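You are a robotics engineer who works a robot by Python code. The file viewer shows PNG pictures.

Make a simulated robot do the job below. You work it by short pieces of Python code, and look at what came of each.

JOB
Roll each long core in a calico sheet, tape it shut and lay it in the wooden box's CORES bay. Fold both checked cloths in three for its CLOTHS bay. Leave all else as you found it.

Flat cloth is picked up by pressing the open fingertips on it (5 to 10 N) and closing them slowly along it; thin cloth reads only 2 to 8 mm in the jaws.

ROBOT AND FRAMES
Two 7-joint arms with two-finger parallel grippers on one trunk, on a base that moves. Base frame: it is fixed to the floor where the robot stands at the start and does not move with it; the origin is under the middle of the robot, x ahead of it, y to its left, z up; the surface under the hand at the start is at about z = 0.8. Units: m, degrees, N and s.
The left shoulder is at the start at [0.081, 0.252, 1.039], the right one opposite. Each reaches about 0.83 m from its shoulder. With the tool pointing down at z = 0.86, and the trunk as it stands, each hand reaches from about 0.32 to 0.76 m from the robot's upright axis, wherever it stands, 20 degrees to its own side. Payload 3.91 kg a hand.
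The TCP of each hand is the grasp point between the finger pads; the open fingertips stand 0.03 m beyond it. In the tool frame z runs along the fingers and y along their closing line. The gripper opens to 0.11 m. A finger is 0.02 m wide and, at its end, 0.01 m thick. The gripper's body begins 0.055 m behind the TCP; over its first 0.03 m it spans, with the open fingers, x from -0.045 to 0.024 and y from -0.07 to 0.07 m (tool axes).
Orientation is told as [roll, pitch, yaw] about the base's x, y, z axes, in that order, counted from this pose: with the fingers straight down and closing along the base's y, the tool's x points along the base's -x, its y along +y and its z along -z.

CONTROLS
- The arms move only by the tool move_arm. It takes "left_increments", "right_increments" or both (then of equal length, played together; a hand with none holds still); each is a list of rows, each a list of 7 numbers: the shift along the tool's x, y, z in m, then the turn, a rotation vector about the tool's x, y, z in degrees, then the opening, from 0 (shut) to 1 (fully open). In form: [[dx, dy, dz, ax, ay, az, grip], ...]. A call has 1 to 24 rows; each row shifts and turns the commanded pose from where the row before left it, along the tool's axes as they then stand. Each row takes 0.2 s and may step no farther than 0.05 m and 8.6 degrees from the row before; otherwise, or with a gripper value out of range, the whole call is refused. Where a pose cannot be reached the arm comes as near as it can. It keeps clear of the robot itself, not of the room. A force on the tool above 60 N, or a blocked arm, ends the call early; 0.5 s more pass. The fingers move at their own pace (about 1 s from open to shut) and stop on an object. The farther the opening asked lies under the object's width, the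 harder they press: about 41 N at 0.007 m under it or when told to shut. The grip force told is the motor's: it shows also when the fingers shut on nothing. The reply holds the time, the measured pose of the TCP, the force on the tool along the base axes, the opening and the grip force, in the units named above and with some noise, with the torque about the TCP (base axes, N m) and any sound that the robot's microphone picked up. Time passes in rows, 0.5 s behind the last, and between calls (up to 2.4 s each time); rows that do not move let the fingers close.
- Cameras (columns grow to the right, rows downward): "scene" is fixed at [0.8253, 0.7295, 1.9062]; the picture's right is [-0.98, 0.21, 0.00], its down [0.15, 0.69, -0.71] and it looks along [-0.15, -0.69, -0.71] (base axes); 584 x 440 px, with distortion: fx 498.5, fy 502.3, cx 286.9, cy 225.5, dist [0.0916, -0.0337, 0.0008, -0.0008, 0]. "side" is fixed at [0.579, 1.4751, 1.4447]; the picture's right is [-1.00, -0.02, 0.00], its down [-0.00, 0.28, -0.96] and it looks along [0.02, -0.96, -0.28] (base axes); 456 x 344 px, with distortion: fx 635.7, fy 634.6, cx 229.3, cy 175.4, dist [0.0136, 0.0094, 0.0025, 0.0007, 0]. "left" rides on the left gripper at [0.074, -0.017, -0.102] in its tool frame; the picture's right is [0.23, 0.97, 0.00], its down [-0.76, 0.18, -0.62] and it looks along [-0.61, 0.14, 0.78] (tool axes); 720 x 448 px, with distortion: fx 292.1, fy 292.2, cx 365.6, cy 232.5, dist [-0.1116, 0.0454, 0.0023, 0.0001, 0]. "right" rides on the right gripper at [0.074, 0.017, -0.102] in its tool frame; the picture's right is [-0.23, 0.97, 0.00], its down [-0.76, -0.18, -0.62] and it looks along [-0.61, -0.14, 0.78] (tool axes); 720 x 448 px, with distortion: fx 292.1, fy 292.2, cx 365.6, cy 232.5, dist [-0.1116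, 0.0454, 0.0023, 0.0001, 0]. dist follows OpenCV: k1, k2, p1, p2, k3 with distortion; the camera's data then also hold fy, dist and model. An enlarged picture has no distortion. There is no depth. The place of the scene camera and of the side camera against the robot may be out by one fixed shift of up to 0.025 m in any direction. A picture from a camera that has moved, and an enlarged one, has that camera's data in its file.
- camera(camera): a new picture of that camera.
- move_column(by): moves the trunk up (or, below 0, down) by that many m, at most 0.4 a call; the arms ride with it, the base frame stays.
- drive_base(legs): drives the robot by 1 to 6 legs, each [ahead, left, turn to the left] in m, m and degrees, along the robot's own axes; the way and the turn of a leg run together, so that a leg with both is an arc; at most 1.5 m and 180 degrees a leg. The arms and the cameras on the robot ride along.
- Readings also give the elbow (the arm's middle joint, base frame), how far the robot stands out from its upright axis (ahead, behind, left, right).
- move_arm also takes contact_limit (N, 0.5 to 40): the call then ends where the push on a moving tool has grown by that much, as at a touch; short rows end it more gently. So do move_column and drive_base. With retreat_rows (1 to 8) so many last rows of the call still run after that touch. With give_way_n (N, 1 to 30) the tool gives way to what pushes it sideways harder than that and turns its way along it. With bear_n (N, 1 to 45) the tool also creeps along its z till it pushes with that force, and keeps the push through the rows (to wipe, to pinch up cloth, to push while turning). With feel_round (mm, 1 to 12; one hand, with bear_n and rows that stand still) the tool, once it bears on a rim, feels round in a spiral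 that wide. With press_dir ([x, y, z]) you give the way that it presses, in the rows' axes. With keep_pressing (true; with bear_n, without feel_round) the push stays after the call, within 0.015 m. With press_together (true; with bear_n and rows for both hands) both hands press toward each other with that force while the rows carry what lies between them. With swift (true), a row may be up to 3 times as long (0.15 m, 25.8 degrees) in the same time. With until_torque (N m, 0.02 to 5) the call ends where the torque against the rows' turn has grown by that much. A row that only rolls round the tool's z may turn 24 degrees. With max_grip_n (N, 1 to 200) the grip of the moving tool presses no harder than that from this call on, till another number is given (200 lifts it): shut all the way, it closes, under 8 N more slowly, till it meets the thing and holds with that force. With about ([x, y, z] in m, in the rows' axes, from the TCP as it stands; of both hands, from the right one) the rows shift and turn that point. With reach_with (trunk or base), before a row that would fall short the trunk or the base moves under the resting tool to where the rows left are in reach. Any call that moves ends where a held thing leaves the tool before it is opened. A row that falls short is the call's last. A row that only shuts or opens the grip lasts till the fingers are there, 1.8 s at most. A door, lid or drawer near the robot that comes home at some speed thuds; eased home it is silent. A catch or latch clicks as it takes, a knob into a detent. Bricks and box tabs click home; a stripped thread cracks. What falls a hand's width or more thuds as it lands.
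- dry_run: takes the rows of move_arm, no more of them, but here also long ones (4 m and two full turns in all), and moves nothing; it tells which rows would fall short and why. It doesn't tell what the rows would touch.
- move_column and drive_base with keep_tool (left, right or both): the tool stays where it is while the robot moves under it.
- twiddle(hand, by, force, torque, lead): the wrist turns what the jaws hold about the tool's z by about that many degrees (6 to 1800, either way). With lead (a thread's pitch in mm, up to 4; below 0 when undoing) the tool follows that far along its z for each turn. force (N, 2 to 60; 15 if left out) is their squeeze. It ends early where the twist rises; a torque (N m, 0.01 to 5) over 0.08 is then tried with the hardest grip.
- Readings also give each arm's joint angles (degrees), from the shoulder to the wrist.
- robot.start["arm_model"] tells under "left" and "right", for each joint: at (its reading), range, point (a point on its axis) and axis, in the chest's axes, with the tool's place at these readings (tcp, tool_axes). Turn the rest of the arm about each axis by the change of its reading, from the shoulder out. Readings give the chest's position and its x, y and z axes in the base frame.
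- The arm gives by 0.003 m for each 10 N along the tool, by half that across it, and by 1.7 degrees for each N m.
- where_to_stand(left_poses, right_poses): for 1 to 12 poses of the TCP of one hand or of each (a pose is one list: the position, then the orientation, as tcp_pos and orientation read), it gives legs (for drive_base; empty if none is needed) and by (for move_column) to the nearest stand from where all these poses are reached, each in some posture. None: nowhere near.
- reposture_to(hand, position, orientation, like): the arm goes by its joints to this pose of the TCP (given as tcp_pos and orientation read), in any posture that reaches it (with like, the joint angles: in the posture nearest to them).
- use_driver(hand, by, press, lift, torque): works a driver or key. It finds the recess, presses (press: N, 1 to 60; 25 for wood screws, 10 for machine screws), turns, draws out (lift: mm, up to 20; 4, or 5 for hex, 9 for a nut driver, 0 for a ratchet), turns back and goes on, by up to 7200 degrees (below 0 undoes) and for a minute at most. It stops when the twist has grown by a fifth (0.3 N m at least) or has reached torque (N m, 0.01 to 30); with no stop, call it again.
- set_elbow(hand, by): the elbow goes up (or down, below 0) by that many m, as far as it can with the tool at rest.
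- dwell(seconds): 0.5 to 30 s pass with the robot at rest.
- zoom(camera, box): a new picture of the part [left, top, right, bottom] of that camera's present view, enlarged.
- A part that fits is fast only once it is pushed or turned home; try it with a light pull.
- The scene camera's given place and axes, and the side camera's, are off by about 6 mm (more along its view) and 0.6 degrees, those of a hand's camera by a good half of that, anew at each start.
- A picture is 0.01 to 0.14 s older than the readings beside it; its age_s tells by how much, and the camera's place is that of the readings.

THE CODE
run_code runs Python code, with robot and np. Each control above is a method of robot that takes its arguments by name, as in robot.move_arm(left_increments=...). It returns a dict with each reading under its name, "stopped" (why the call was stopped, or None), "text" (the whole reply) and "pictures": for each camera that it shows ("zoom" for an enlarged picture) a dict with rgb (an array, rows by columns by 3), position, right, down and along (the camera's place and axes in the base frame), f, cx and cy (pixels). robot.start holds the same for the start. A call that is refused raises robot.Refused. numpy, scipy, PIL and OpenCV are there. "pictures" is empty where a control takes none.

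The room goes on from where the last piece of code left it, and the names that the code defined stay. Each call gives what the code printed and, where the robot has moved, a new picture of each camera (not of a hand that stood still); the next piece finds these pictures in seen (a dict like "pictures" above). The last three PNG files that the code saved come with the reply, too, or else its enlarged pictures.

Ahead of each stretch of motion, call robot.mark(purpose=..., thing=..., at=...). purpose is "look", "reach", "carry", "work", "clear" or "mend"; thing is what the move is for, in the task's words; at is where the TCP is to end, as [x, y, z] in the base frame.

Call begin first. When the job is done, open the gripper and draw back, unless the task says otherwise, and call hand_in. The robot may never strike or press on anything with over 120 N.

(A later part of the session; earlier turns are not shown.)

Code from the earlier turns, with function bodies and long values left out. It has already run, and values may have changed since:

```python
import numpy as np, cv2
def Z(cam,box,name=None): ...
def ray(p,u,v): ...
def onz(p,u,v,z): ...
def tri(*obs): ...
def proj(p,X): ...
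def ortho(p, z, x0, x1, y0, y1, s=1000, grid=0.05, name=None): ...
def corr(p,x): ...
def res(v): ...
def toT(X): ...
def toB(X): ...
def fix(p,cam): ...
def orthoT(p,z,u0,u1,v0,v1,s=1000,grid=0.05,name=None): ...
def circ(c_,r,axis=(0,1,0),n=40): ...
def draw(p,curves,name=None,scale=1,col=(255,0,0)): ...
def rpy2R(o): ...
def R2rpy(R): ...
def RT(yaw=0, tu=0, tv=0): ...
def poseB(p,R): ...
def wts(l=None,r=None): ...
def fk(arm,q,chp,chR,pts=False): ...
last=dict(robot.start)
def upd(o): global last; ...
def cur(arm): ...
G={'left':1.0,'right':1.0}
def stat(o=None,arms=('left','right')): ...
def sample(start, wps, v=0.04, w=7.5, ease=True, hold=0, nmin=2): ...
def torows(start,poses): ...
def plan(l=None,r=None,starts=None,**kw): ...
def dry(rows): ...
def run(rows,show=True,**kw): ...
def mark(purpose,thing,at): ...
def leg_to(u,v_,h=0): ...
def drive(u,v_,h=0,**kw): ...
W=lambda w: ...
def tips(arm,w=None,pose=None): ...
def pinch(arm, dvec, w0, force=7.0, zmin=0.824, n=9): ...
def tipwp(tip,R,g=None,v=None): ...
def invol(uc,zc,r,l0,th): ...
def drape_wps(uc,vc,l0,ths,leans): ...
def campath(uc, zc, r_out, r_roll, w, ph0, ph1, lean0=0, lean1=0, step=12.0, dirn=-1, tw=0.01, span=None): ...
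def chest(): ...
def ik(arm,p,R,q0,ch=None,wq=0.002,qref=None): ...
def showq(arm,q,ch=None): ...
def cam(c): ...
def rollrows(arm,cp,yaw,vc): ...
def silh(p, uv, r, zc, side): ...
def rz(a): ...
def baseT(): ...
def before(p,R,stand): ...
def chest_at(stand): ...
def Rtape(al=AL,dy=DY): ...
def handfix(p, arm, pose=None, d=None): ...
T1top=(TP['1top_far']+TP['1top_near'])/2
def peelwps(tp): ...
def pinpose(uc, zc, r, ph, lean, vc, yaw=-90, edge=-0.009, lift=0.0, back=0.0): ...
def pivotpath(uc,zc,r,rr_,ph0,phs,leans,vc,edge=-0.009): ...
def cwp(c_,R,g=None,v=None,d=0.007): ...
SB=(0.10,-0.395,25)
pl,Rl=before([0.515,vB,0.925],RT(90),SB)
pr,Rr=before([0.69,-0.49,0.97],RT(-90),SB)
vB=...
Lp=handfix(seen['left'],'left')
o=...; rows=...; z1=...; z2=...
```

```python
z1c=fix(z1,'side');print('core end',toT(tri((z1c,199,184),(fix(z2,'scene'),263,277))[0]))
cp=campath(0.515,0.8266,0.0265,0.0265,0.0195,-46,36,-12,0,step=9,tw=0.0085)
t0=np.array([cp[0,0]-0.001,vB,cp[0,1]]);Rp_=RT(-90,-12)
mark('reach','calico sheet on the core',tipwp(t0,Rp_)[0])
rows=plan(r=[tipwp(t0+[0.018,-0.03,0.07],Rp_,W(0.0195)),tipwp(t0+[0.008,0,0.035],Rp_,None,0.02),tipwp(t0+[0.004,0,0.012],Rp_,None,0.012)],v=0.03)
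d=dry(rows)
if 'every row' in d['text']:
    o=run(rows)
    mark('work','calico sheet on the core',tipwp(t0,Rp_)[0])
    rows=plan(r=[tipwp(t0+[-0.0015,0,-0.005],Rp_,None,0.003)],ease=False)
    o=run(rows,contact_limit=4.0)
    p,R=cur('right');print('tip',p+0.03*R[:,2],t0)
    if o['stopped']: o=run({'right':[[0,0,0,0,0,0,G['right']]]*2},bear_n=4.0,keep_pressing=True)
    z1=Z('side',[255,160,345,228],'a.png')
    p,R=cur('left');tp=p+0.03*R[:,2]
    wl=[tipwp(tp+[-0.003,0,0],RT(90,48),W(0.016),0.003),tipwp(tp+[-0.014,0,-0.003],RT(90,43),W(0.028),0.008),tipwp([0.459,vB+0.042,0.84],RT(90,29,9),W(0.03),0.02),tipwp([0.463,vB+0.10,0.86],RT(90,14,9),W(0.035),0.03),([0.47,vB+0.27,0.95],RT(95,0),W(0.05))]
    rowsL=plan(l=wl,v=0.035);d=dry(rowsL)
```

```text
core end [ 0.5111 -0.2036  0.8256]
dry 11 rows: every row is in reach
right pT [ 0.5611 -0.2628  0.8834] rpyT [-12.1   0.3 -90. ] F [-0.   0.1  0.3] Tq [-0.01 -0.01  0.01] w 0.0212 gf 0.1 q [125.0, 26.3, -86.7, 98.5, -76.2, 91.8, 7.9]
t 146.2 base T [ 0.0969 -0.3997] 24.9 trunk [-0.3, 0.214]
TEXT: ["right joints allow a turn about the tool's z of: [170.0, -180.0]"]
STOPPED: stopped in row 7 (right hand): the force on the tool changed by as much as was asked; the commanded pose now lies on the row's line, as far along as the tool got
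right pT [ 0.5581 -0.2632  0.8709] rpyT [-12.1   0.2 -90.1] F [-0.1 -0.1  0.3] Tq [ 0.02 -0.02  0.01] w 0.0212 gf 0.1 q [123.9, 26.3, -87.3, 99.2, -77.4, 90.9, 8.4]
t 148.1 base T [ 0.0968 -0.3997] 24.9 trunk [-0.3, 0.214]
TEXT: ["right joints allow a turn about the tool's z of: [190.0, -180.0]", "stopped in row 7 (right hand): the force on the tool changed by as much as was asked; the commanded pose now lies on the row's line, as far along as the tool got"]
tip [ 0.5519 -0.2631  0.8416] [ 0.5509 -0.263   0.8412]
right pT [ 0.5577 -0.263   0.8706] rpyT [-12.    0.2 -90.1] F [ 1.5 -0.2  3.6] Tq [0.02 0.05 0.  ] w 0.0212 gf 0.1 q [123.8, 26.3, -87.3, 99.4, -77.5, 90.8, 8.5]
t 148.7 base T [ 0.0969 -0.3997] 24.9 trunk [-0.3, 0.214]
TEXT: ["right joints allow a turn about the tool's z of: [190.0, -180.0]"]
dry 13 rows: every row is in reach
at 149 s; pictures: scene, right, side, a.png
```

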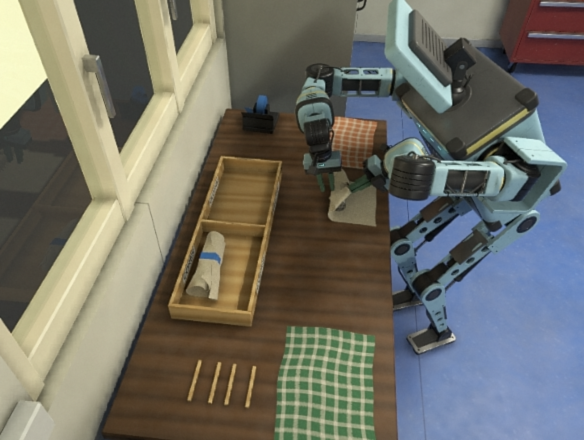

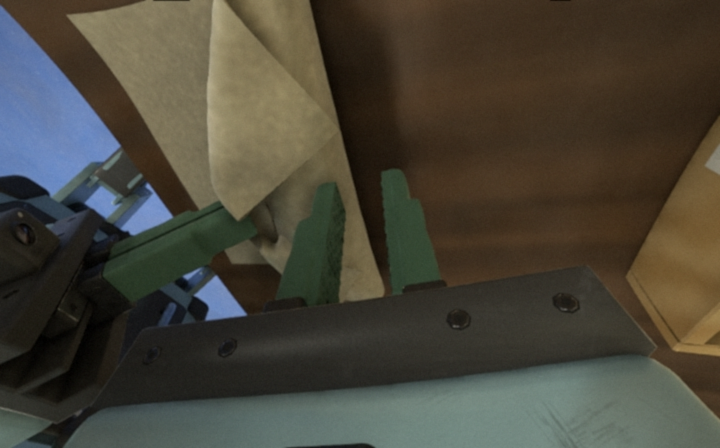

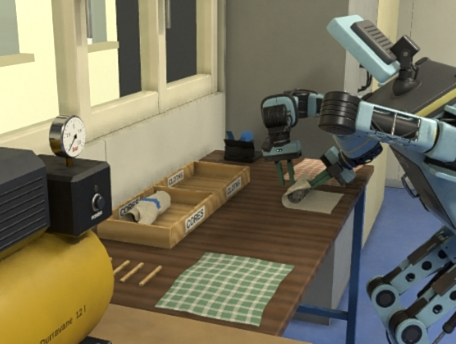

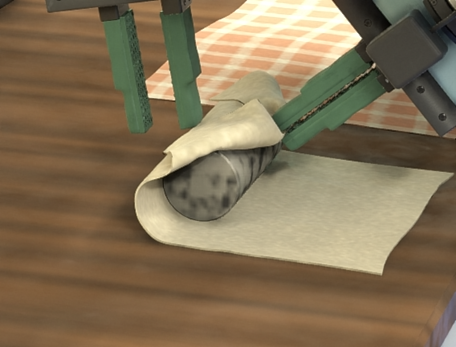

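```python
wl[-1]=([0.40,0.10,1.0],RT(105,0),W(0.036))
rowsL=plan(l=wl,v=0.04);d=dry(rowsL)
if 'every row' in d['text']:
    mark('clear','calico sheet',wl[-1][0])
    o=run(rowsL)
    cp=campath(0.513,0.8266,0.0265,0.0265,0.021,-48,30,-12,0,step=9,tw=0.0085);print(cp[[0,-1]])
    rr=rollrows('right',cp,-90,vB)
    d=dry({'right':rr})
    if not o['stopped'] and 'every row' in d['text']:
        mark('work','core in the calico sheet',[cp[-1,0],vB,cp[-1,1]+0.03])
        o=run({'right':rr},bear_n=5.0,keep_pressing=True)
        p,R=cur('right');print('tip',p+0.03*R[:,2])
    z1=Z('side',[275,160,365,228],'a.png');z2=Z('scene',[320,160,410,235],'b.png')
    Rp=handfix(cam('right'),'right');draw(Rp,tips('right')+[circ([cp[-1,4],vB+v_,0.829],0.027) for v_ in(0.06,0,-0.06)],'c.png',scale=2)
```

```text
dry 15 rows: every row is in reach
left pT [0.3992 0.1003 0.9997] rpyT [ -0.3   0.2 105. ] F [ 0.2 -0.5  0.1] Tq [ 0.07  0.   -0.01] w 0.0359 gf 0.1 q [154.6, 59.1, -103.5, 105.1, -71.5, 98.4, -54.4]
t 152.2 base T [ 0.0969 -0.3997] 24.9 trunk [-0.3, 0.214]
TEXT: ["left joints allow a turn about the tool's z of: [120.0, -230.0]"]
[[  0.5513   0.8404 -12.       0.       0.513  -48.    ]
 [  0.406    0.8496  -0.037  161.5      0.4383  30.041 ]]
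dry 18 rows: every row is in reach
right pT [ 0.4055 -0.2617  0.8791] rpyT [ -0.1  -0.3 -90.2] F [ 0.2 -0.2 -0.2] Tq [0.03 0.02 0.  ] w 0.0183 gf 0.0 q [128.6, 14.2, -88.5, 123.1, -84.2, 89.8, 44.1]
t 156.2 base T [ 0.0969 -0.3997] 24.9 trunk [-0.3, 0.214]
TEXT: ["right joints allow a turn about the tool's z of: [130.0, -210.0]"]
tip [ 0.4055 -0.2618  0.8491]
at 156 s; pictures: scene, right, left, side, a.png, b.png, c.png
```

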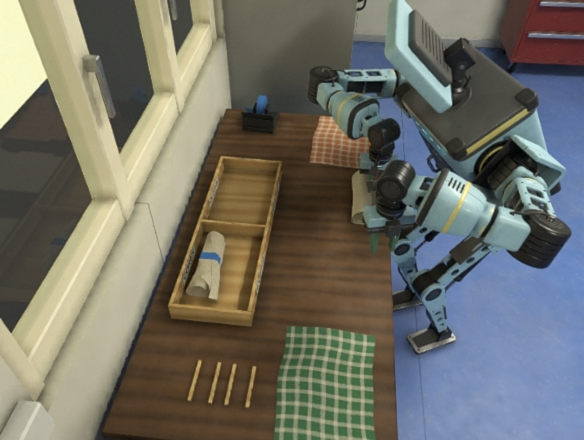

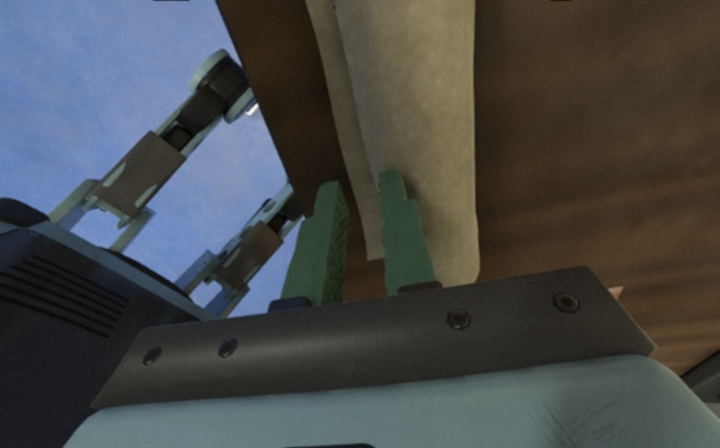

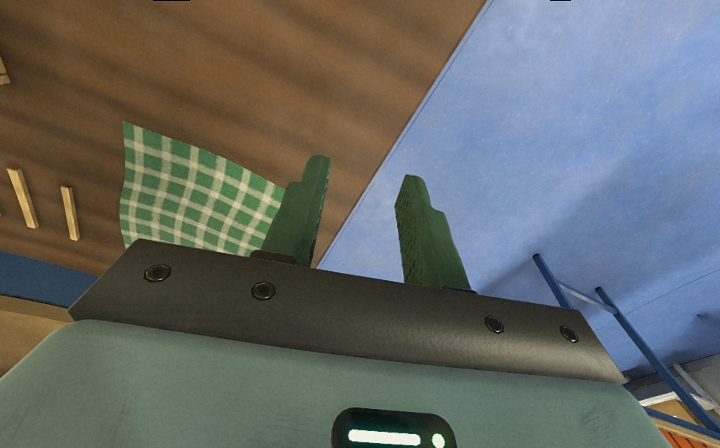

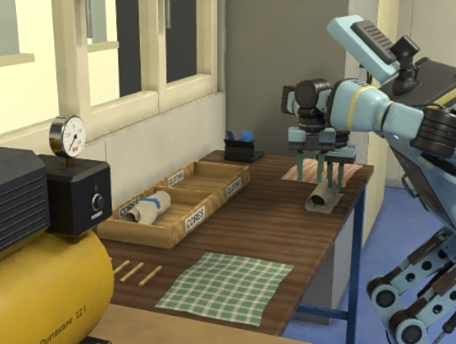

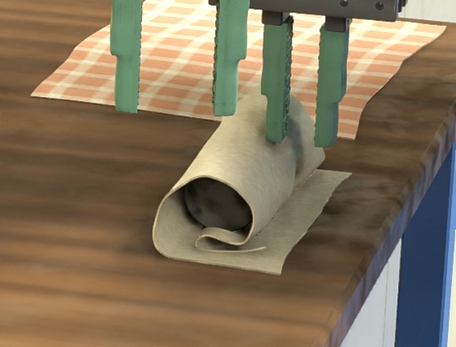

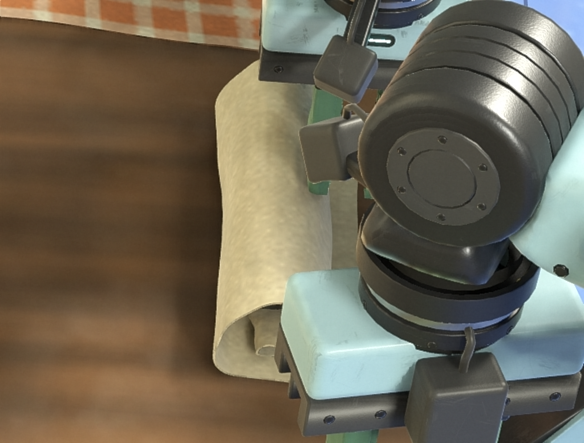

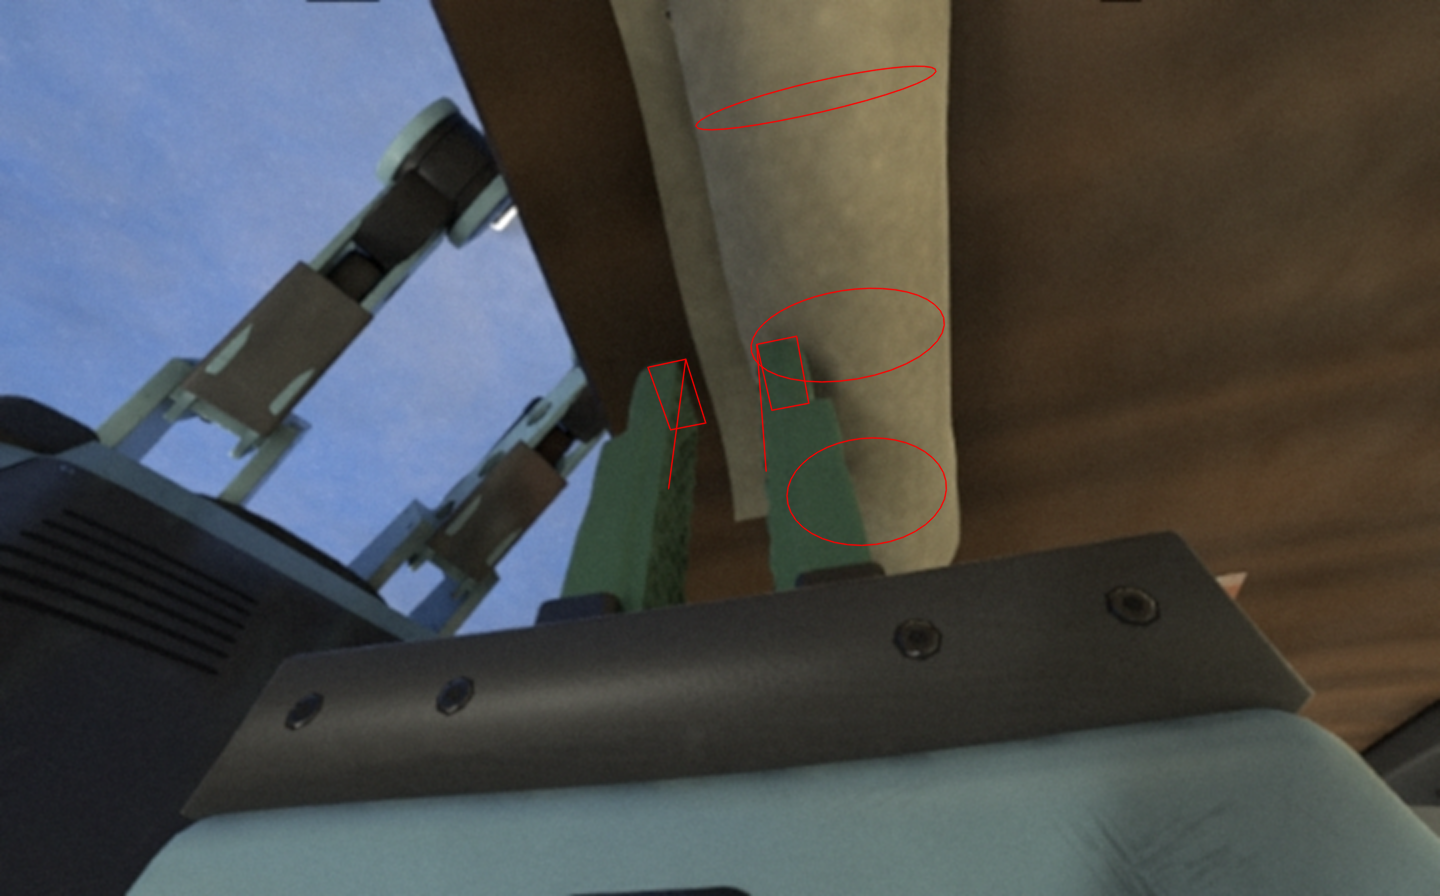

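```python
mark('reach','rolled core',[0.446,vB,0.851])
Rg=RT(-90,-17);cR=np.array([0.438,vB,0.8285])
rows=plan(r=[tipwp([0.406,vB,0.866],RT(-90,-2),W(0.022),0.012),tipwp([0.431,vB,0.872],RT(-90,-12),W(0.06),0.015),tipwp(cR-0.033*Rg[:,2],Rg,W(0.076),0.015)],hold=1)
o=run(rows)
Rp=handfix(cam('right'),'right');draw(Rp,tips('right')+[circ([0.438,vB+v_,0.829],0.027) for v_ in(0.06,0,-0.06)],'c.png',scale=2)
```

```text
right pT [ 0.4569 -0.2639  0.8881] rpyT [-17.2   0.4 -89.9] F [-0.  -0.2  0.4] Tq [ 0.04 -0.03 -0.01] w 0.0755 gf 0.1 q [121.9, 23.6, -82.6, 112.5, -73.4, 89.3, 24.6]
t 157.8 base T [ 0.0969 -0.3997] 24.9 trunk [-0.3, 0.214]
TEXT: ["right joints allow a turn about the tool's z of: [180.0, -200.0]"]
at 158 s; pictures: scene, right, side, c.png
```

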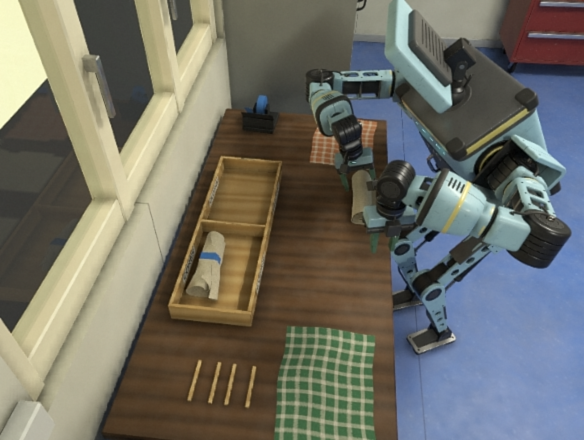

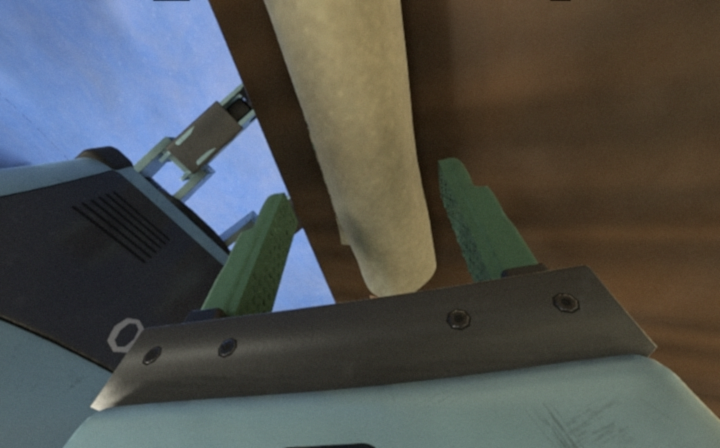

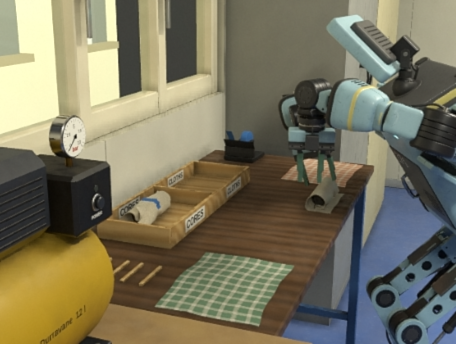

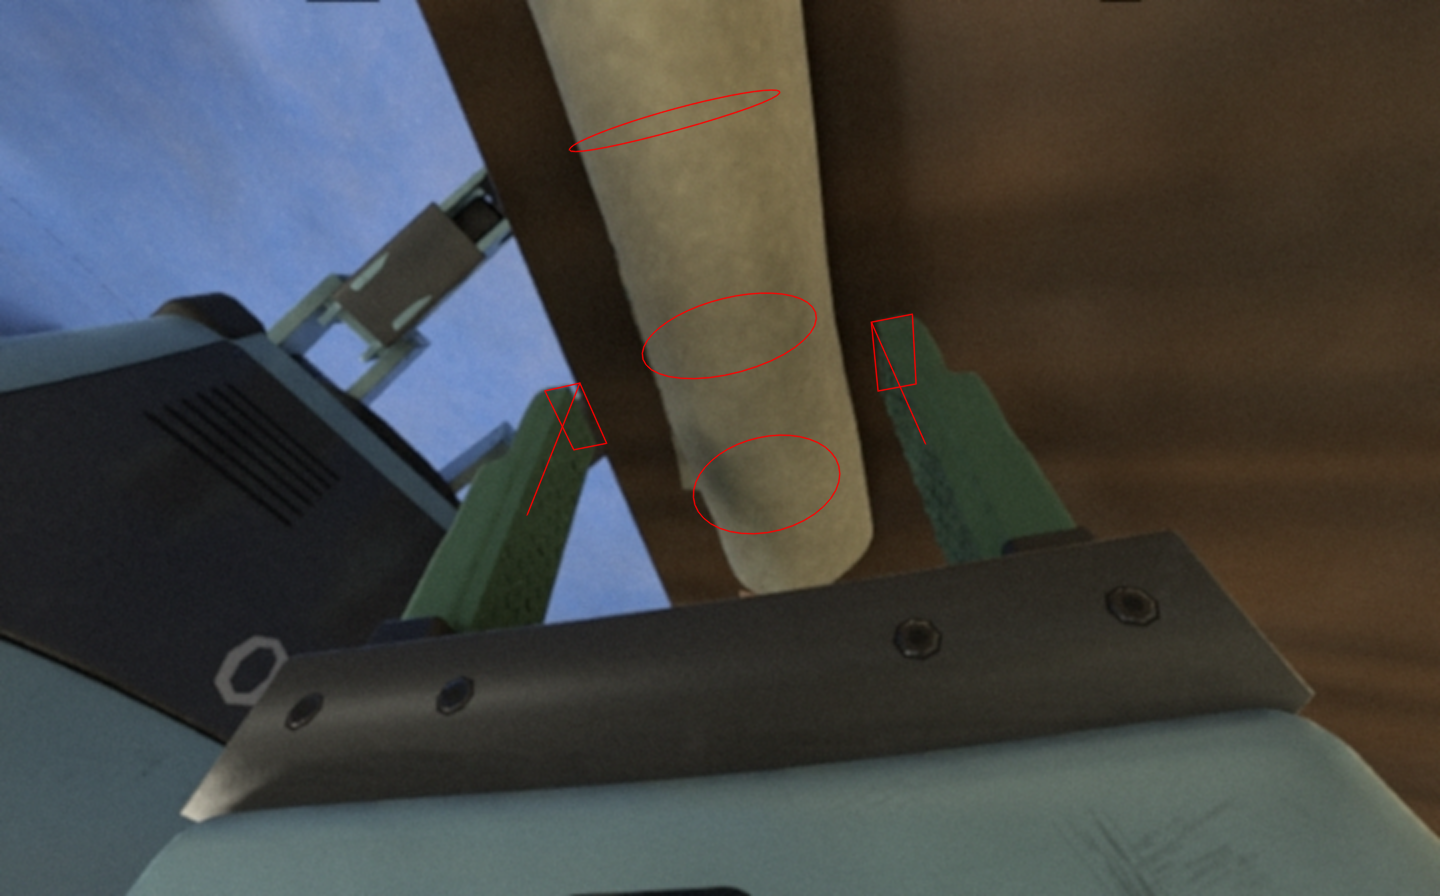

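```python
cR=np.array([0.441,vB,0.8285])
rows=plan(r=[cwp(cR,Rg,W(0.074))],v=0.015)
rows['right']+=[[0,0,0,0,0,0,W(0.04)]]
o=run(rows,max_grip_n=20)
if not o['stopped'] and 0.045<last['right_gripper_width']<0.062:
    mark('work','rolled core',[0.622,vB,0.85])
    R2=RT(-90,23);c2=np.array([0.632,vB,0.8285])
    rows=plan(r=[cwp([0.457,vB,0.8305],RT(-90,-13),None,0.012),cwp([0.60,vB,0.8305],RT(-90,16)),cwp(c2,R2,None,0.015)],v=0.022)
    o=run(rows)
    if not o['stopped']:
        cp=campath(0.632,0.8285,0.0275,0.027,0.028,-49,32,0,0,step=9,tw=0.0085)
        t0=np.array([cp[0,0]-0.001,vB,cp[0,1]])
        mark('work','rolled core',[cp[0,0],vB,cp[0,1]+0.03])
        rows=plan(r=[cwp(c2,R2,W(0.066),0.01),tipwp(c2-0.02*R2[:,2],RT(-90,20),W(0.068),0.015),tipwp([0.635,vB,0.874],RT(-90,8),W(0.055),0.015),tipwp(t0+[-0.002,0,0.025],RT(-90,0),W(0.028),0.015),tipwp(t0+[0.002,0,0.011],RT(-90,0),W(0.028),0.008)])
        rows['right']=[[0,0,0,0,0,0,W(0.058)]]+rows['right']
        rows['right'][1][6]=max(rows['right'][1][6],W(0.064))
        o=run(rows)
    z1=Z('side',[215,160,305,228],'a.png')
    print('tail corners: see picture')
    Rp=handfix(cam('right'),'right');draw(Rp,tips('right')+[circ([0.632,vB+v_,0.829],0.027) for v_ in(0.06,0,-0.06)],'c.png',scale=2)
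```

```text
right pT [ 0.4475 -0.2635  0.851 ] rpyT [-16.6  -0.1 -90. ] F [0.2 0.1 0.4] Tq [-0.   -0.02  0.02] w 0.0511 gf 18.9 q [118.7, 22.9, -85.7, 113.9, -78.2, 86.9, 25.8]
t 160.4 base T [ 0.0969 -0.3997] 24.9 trunk [-0.3, 0.214]
TEXT: ["right joints allow a turn about the tool's z of: [150.0, -200.0]"]
right pT [ 0.6224 -0.2628  0.85  ] rpyT [ 22.6   0.2 -90. ] F [-1.8 -0.1  0.9] Tq [0.05 0.04 0.  ] w 0.0507 gf 17.5 q [127.6, 24.9, -97.1, 107.1, -109.8, 90.4, 18.0]
t 162.9 base T [ 0.0969 -0.3997] 24.9 trunk [-0.3, 0.214]
TEXT: ["right joints allow a turn about the tool's z of: [170.0, -190.0]"]
right pT [ 0.6765 -0.2628  0.8867] rpyT [  0.1  -0.2 -89.8] F [-0.1 -0.1 -0.2] Tq [ 0.02 -0.    0.  ] w 0.0296 gf 0.0 q [126.7, 24.8, -88.8, 82.6, -87.5, 93.0, -7.2]
t 166.0 base T [ 0.0969 -0.3997] 24.9 trunk [-0.3, 0.214]
TEXT: ["right joints allow a turn about the tool's z of: [180.0, -160.0]"]
tail corners: see picture
at 166 s; pictures: scene, right, side, a.png, c.png
```

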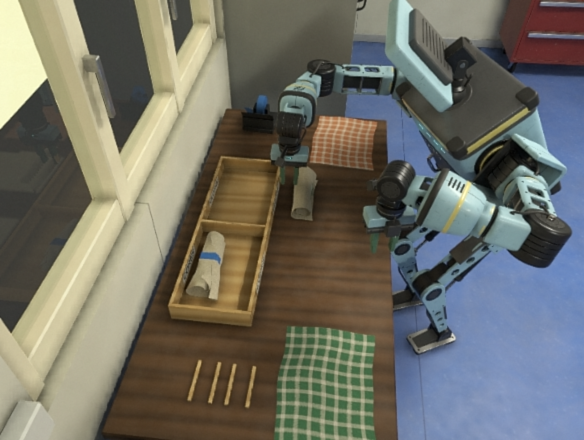

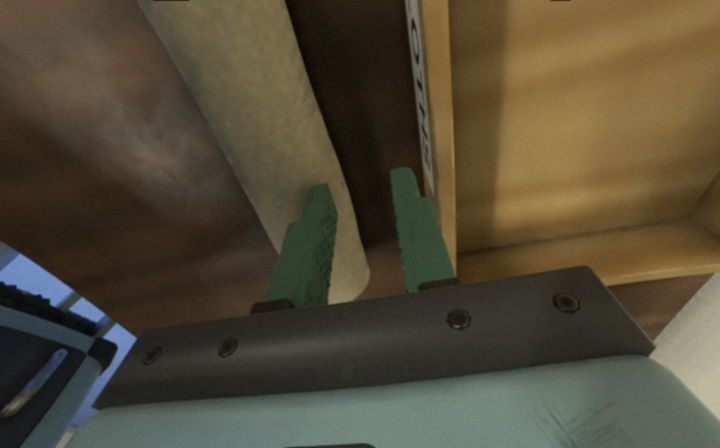

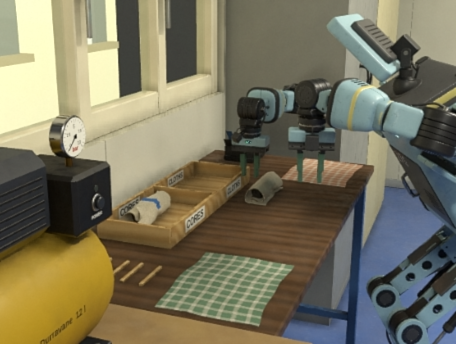

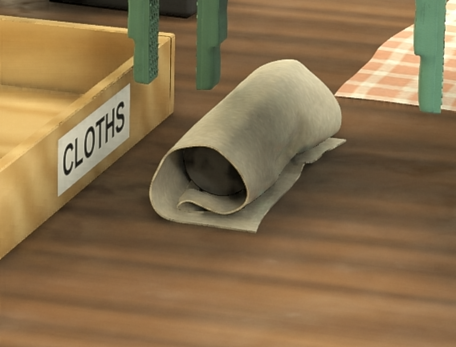

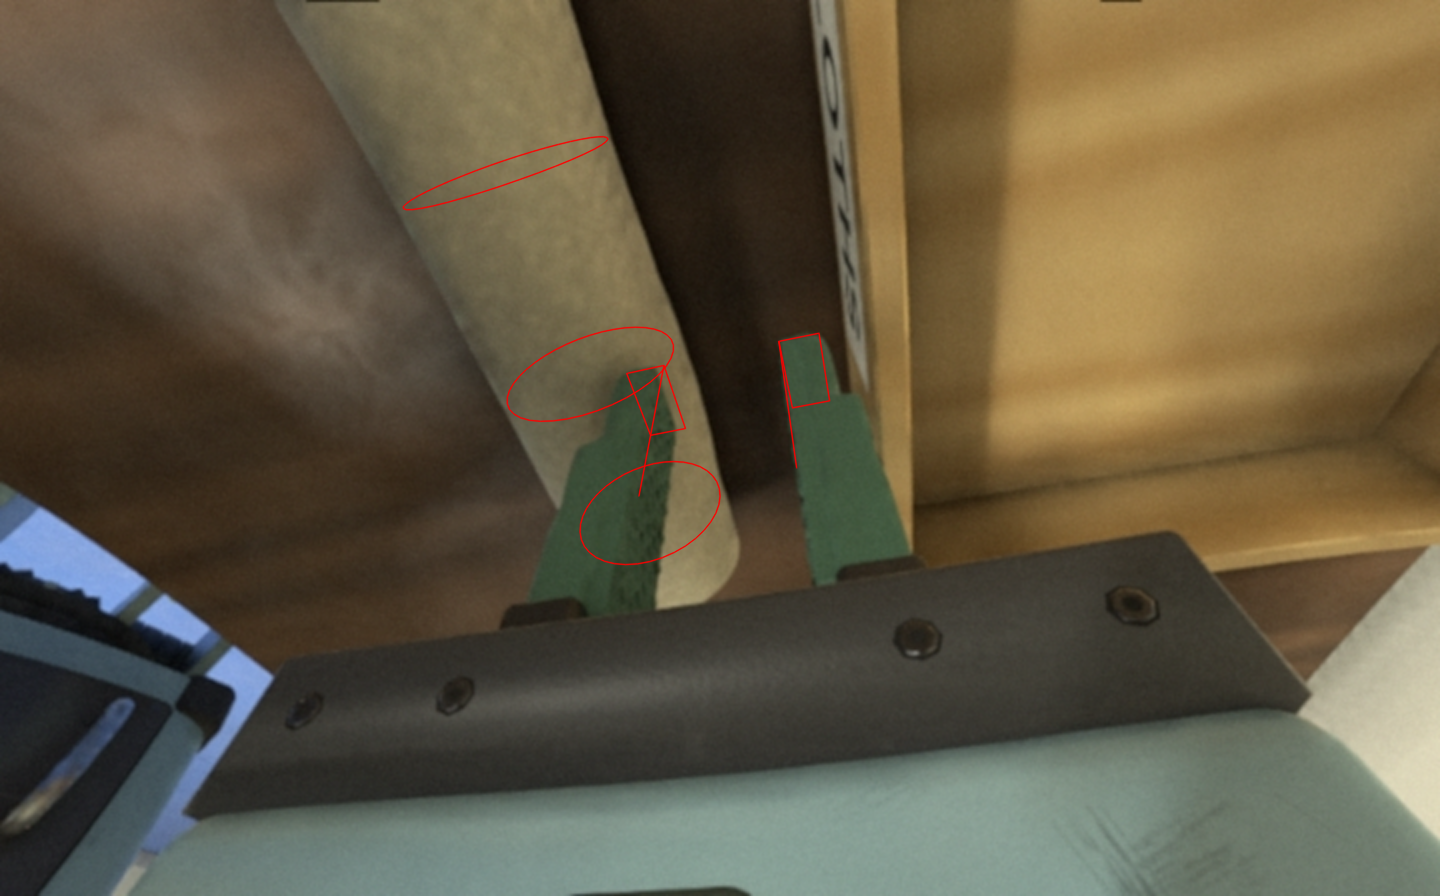

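```python
print('tail corners',toT(onz(fix(z1,'side'),347,139,0.802)),toT(onz(fix(z1,'side'),256,232,0.802)))
rows=plan(r=[tipwp(t0+[0.0015,0,0.005],RT(-90,0),None,0.004),tipwp(t0+[-0.0015,0,-0.006],RT(-90,0),None,0.003)],ease=False)
o=run(rows,contact_limit=4.0)
p,R=cur('right');print('tip',p+0.03*R[:,2],t0,cp[-1])
rr=rollrows('right',cp,-90,vB);print(len(rr))
if o['stopped']:
    o=run({'right':[[0,0,0,0,0,0,G['right']]]+rr},bear_n=5.0,keep_pressing=True)
    p,R=cur('right');print('tip',p+0.03*R[:,2])
z1=Z('side',[235,160,325,228],'a.png');z2=Z('scene',[285,160,375,235],'b.png')
Rp=handfix(cam('right'),'right');draw(Rp,tips('right')+[circ([cp[-1,4],vB+v_,0.829],0.027) for v_ in(0.06,0,-0.06)],'c.png',scale=2)
```

```text
tail corners [ 0.585  -0.3443  0.802 ] [ 0.5874 -0.1492  0.802 ]
right pT [ 0.673  -0.2625  0.8707] rpyT [  0.1  -0.1 -90.3] F [ 2.2 -0.1  2.7] Tq [0.01 0.   0.02] w 0.0295 gf 0.1 q [125.3, 25.0, -89.4, 83.7, -88.7, 91.6, -6.0]
t 167.6 base T [ 0.0969 -0.3997] 24.9 trunk [-0.3, 0.214]
TEXT: ["right joints allow a turn about the tool's z of: [180.0, -160.0]"]
tip [ 0.6731 -0.2626  0.8407] [ 0.6743 -0.263   0.8465] [  0.5109   0.8518   0.     178.       0.5481  32.2769]
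20
at 168 s; pictures: scene, right, side, a.png, b.png, c.png
```

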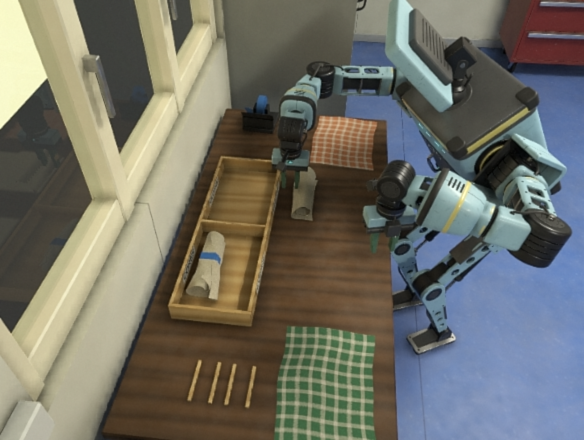

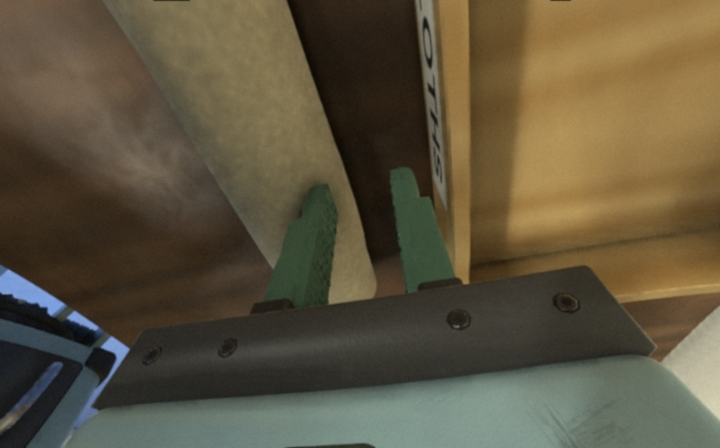

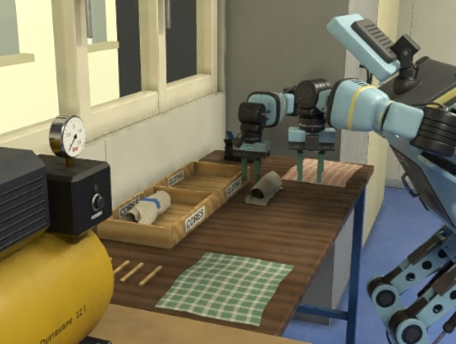

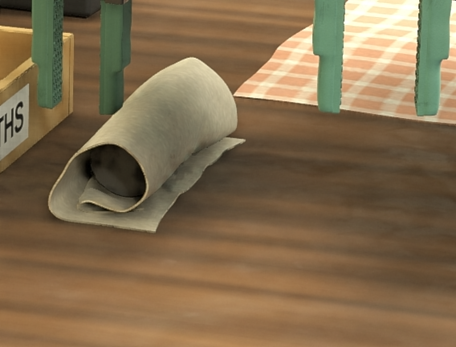

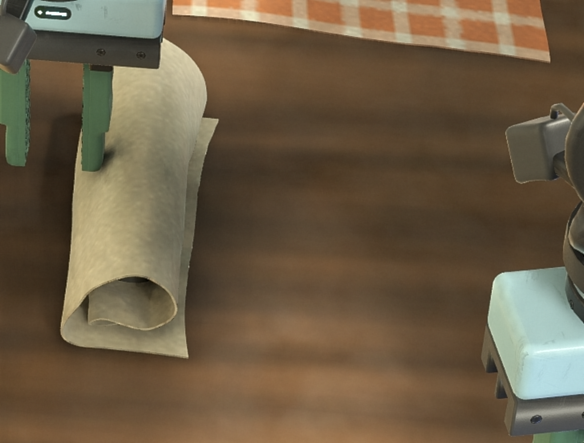

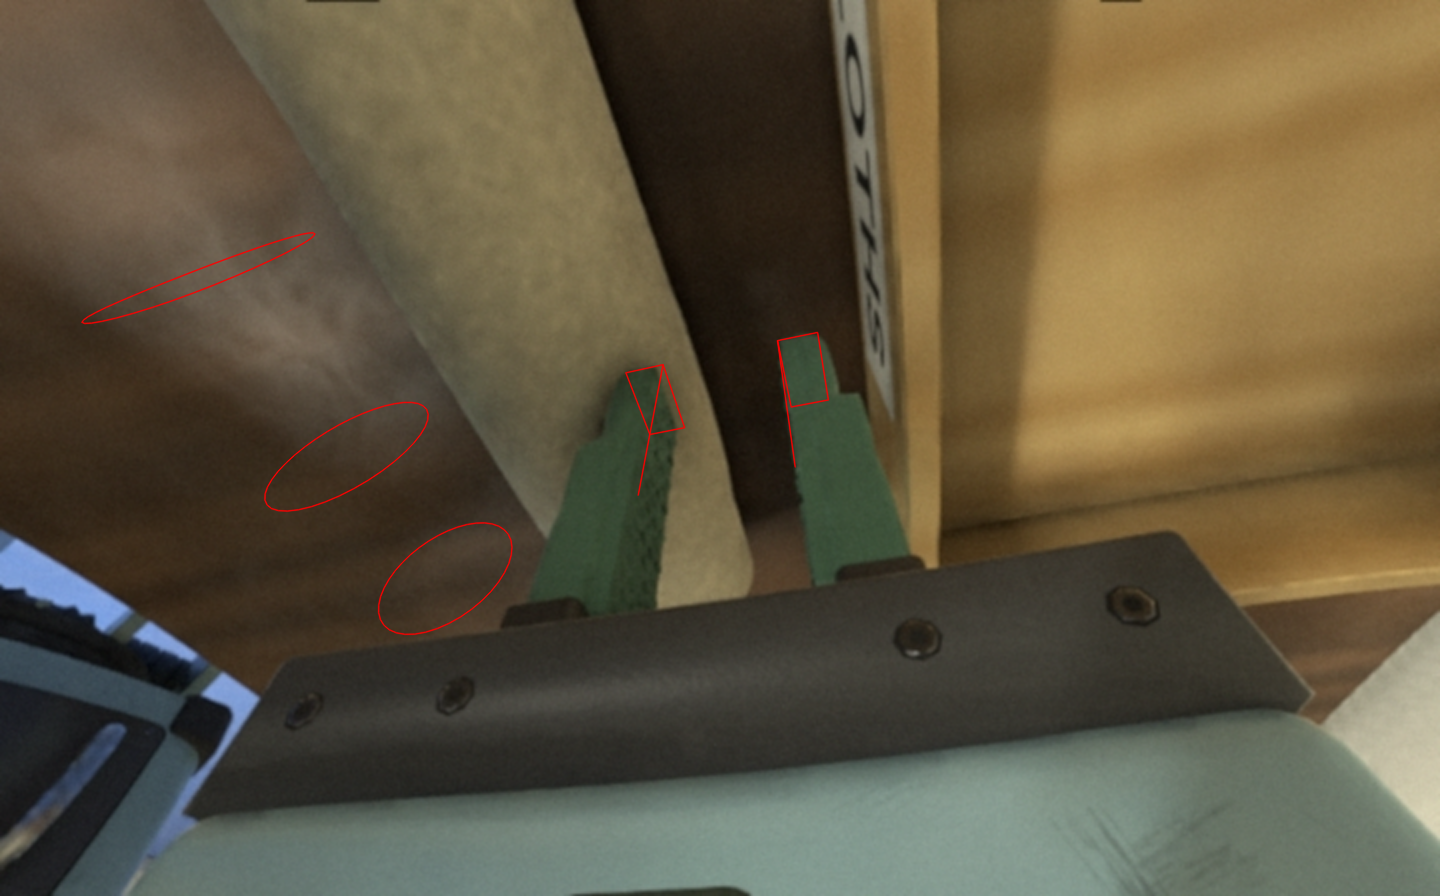

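```python
cp=campath(0.627,0.8272,0.0268,0.027,0.029,-58,28,0,0,step=9,tw=0.0085);print(cp[[0,-1]])
rr=rollrows('right',cp,-90,vB);print(len(rr))
o=run({'right':rr},bear_n=4.5,keep_pressing=True)
p,R=cur('right');print('tip',p+0.03*R[:,2])
z1=Z('side',[235,160,325,228],'a.png');z2=Z('scene',[285,160,375,235],'b.png')
Rp=handfix(cam('right'),'right');draw(Rp,tips('right')+[circ([cp[-1,4],vB+v_,0.829],0.027) for v_ in(0.06,0,-0.06)],'c.png',scale=2)
```

```text
[[  0.6727   0.8414   0.       0.       0.627  -58.    ]
 [  0.5028   0.8508   0.     188.       0.5384  28.103 ]]
21
right pT [ 0.5031 -0.2621  0.8822] rpyT [  0.3  -0.1 -90.3] F [ 0.3 -0.4  4.6] Tq [ 0.04 -0.12 -0.02] w 0.0269 gf 0.3 q [125.8, 22.7, -87.1, 113.2, -86.7, 92.8, 25.9]
t 172.3 base T [ 0.0969 -0.3997] 24.9 trunk [-0.3, 0.214]
TEXT: ["right joints allow a turn about the tool's z of: [160.0, -190.0]"]
tip [ 0.5033 -0.2621  0.8522]
at 172 s; pictures: scene, right, side, a.png, b.png, c.png
```

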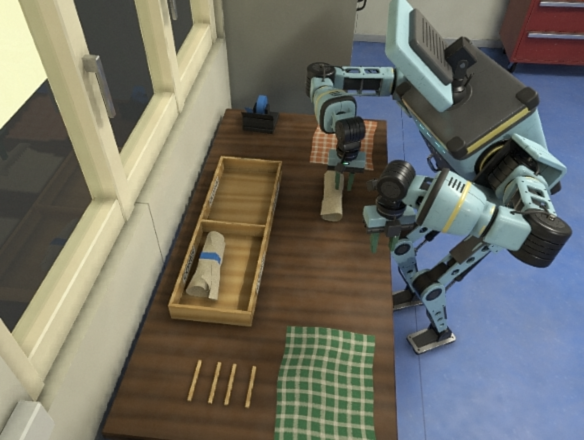

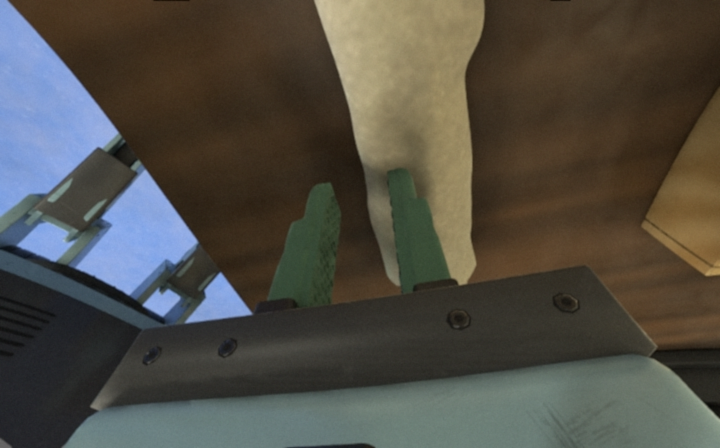

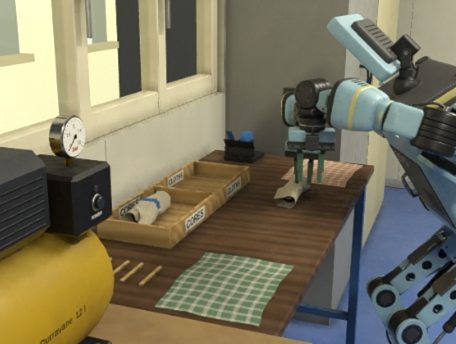

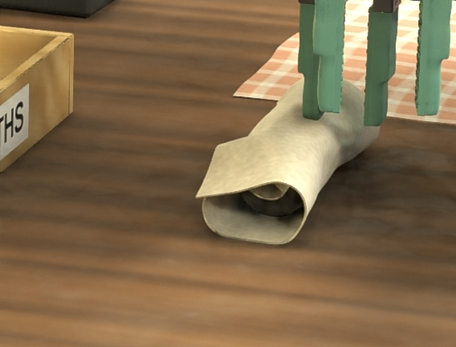

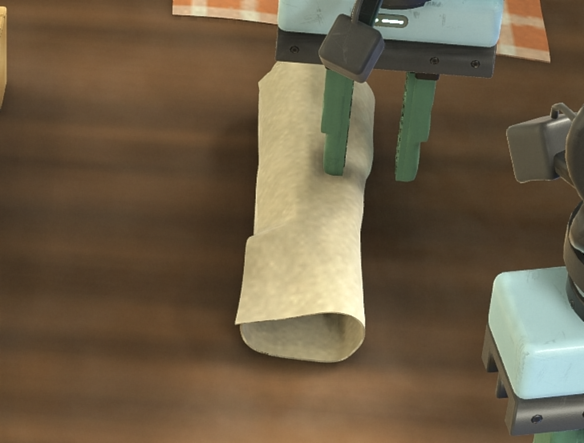

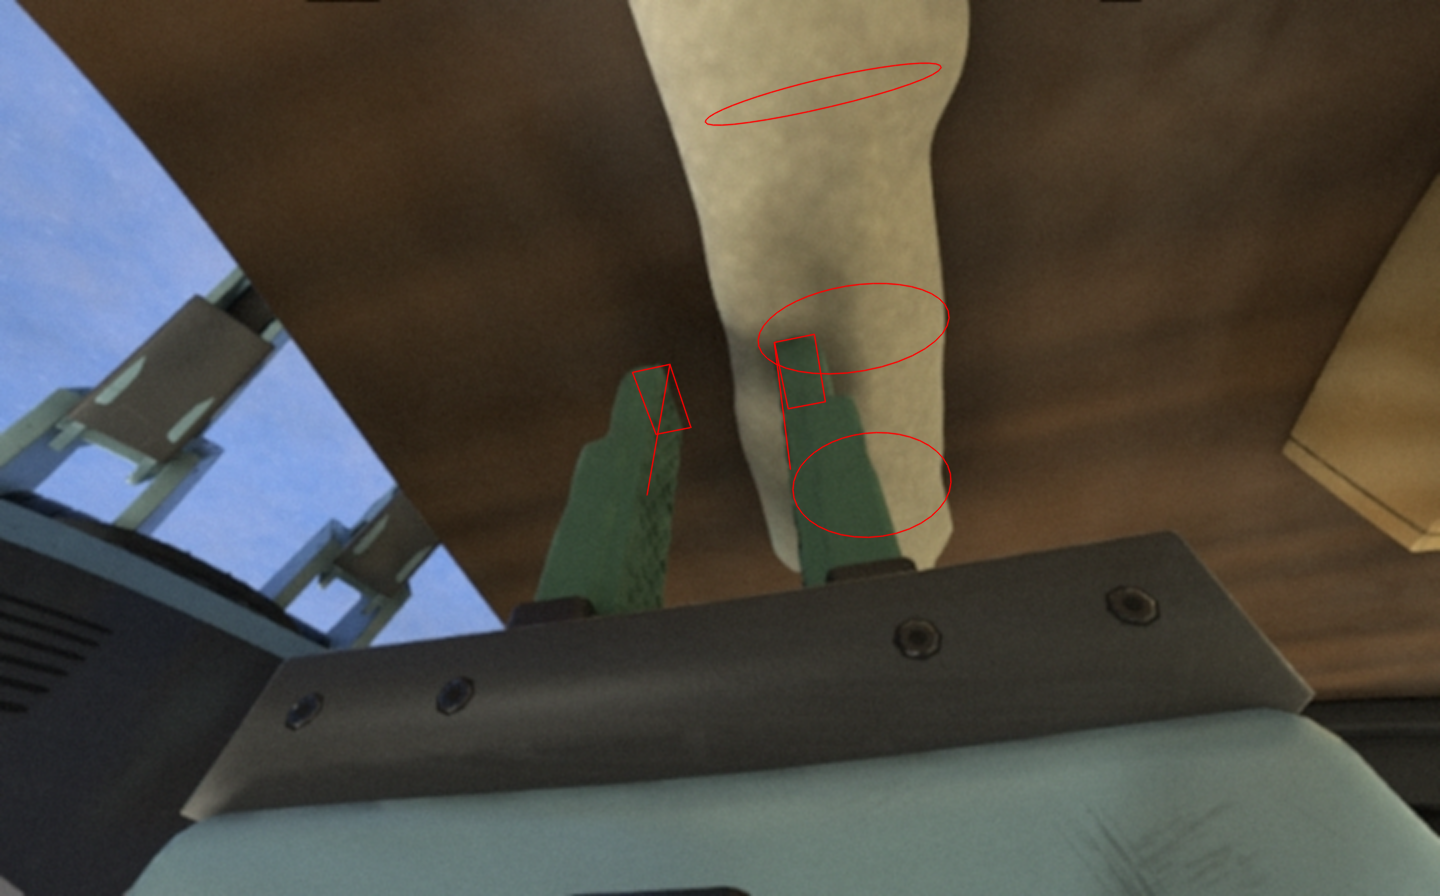

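```python
print(T1top)
Rt=Rtape(41,-5.5)
mark('reach','tape strip',tipwp(T1top+0.016*Rt[:,2],Rt)[0])
pre=tipwp(T1top-0.03*Rt[:,2],Rt)
rows=plan(r=[([0.503,vB-0.002,0.91],RT(-91,0),None,0.02),([0.60,-0.36,0.985],RT(-130,0,-14),W(0.03)),(pre[0]-0.03*Rt[:,2]+[-0.03,0.0,0.0],rz(0)@RT(180,0,-37),None),(pre[0],pre[1],W(0.03),0.025)],v=0.045,w=8)
d=dry(rows)
if 'every row' in d['text']:
    o=run(rows)
    zr7=Z('right',[300,110,420,220],'a.png');zd7=Z('side',[205,110,262,160]);draw(fix(zd7,'side'),tips('right'),'b.png',scale=2)
    z2=Z('scene',[295,165,365,230],'c.png')
```

```text
[ 0.8598 -0.5692  0.9222]
dry 17 rows: every row is in reach
right pT [ 0.8638 -0.5302  0.9634] rpyT [ 40.7  -0.3 174.6] F [-0.9  1.1 -1.2] Tq [-0.23 -0.11  0.12] w 0.0299 gf 0.0 q [138.0, 20.6, -123.8, 32.2, -92.5, 111.1, 31.3]
t 176.1 base T [ 0.0969 -0.3997] 24.9 trunk [-0.303, 0.211]
TEXT: ["right joints allow a turn about the tool's z of: [140.0, -200.0]"]
at 176 s; pictures: scene, right, side, a.png, b.png, c.png
```

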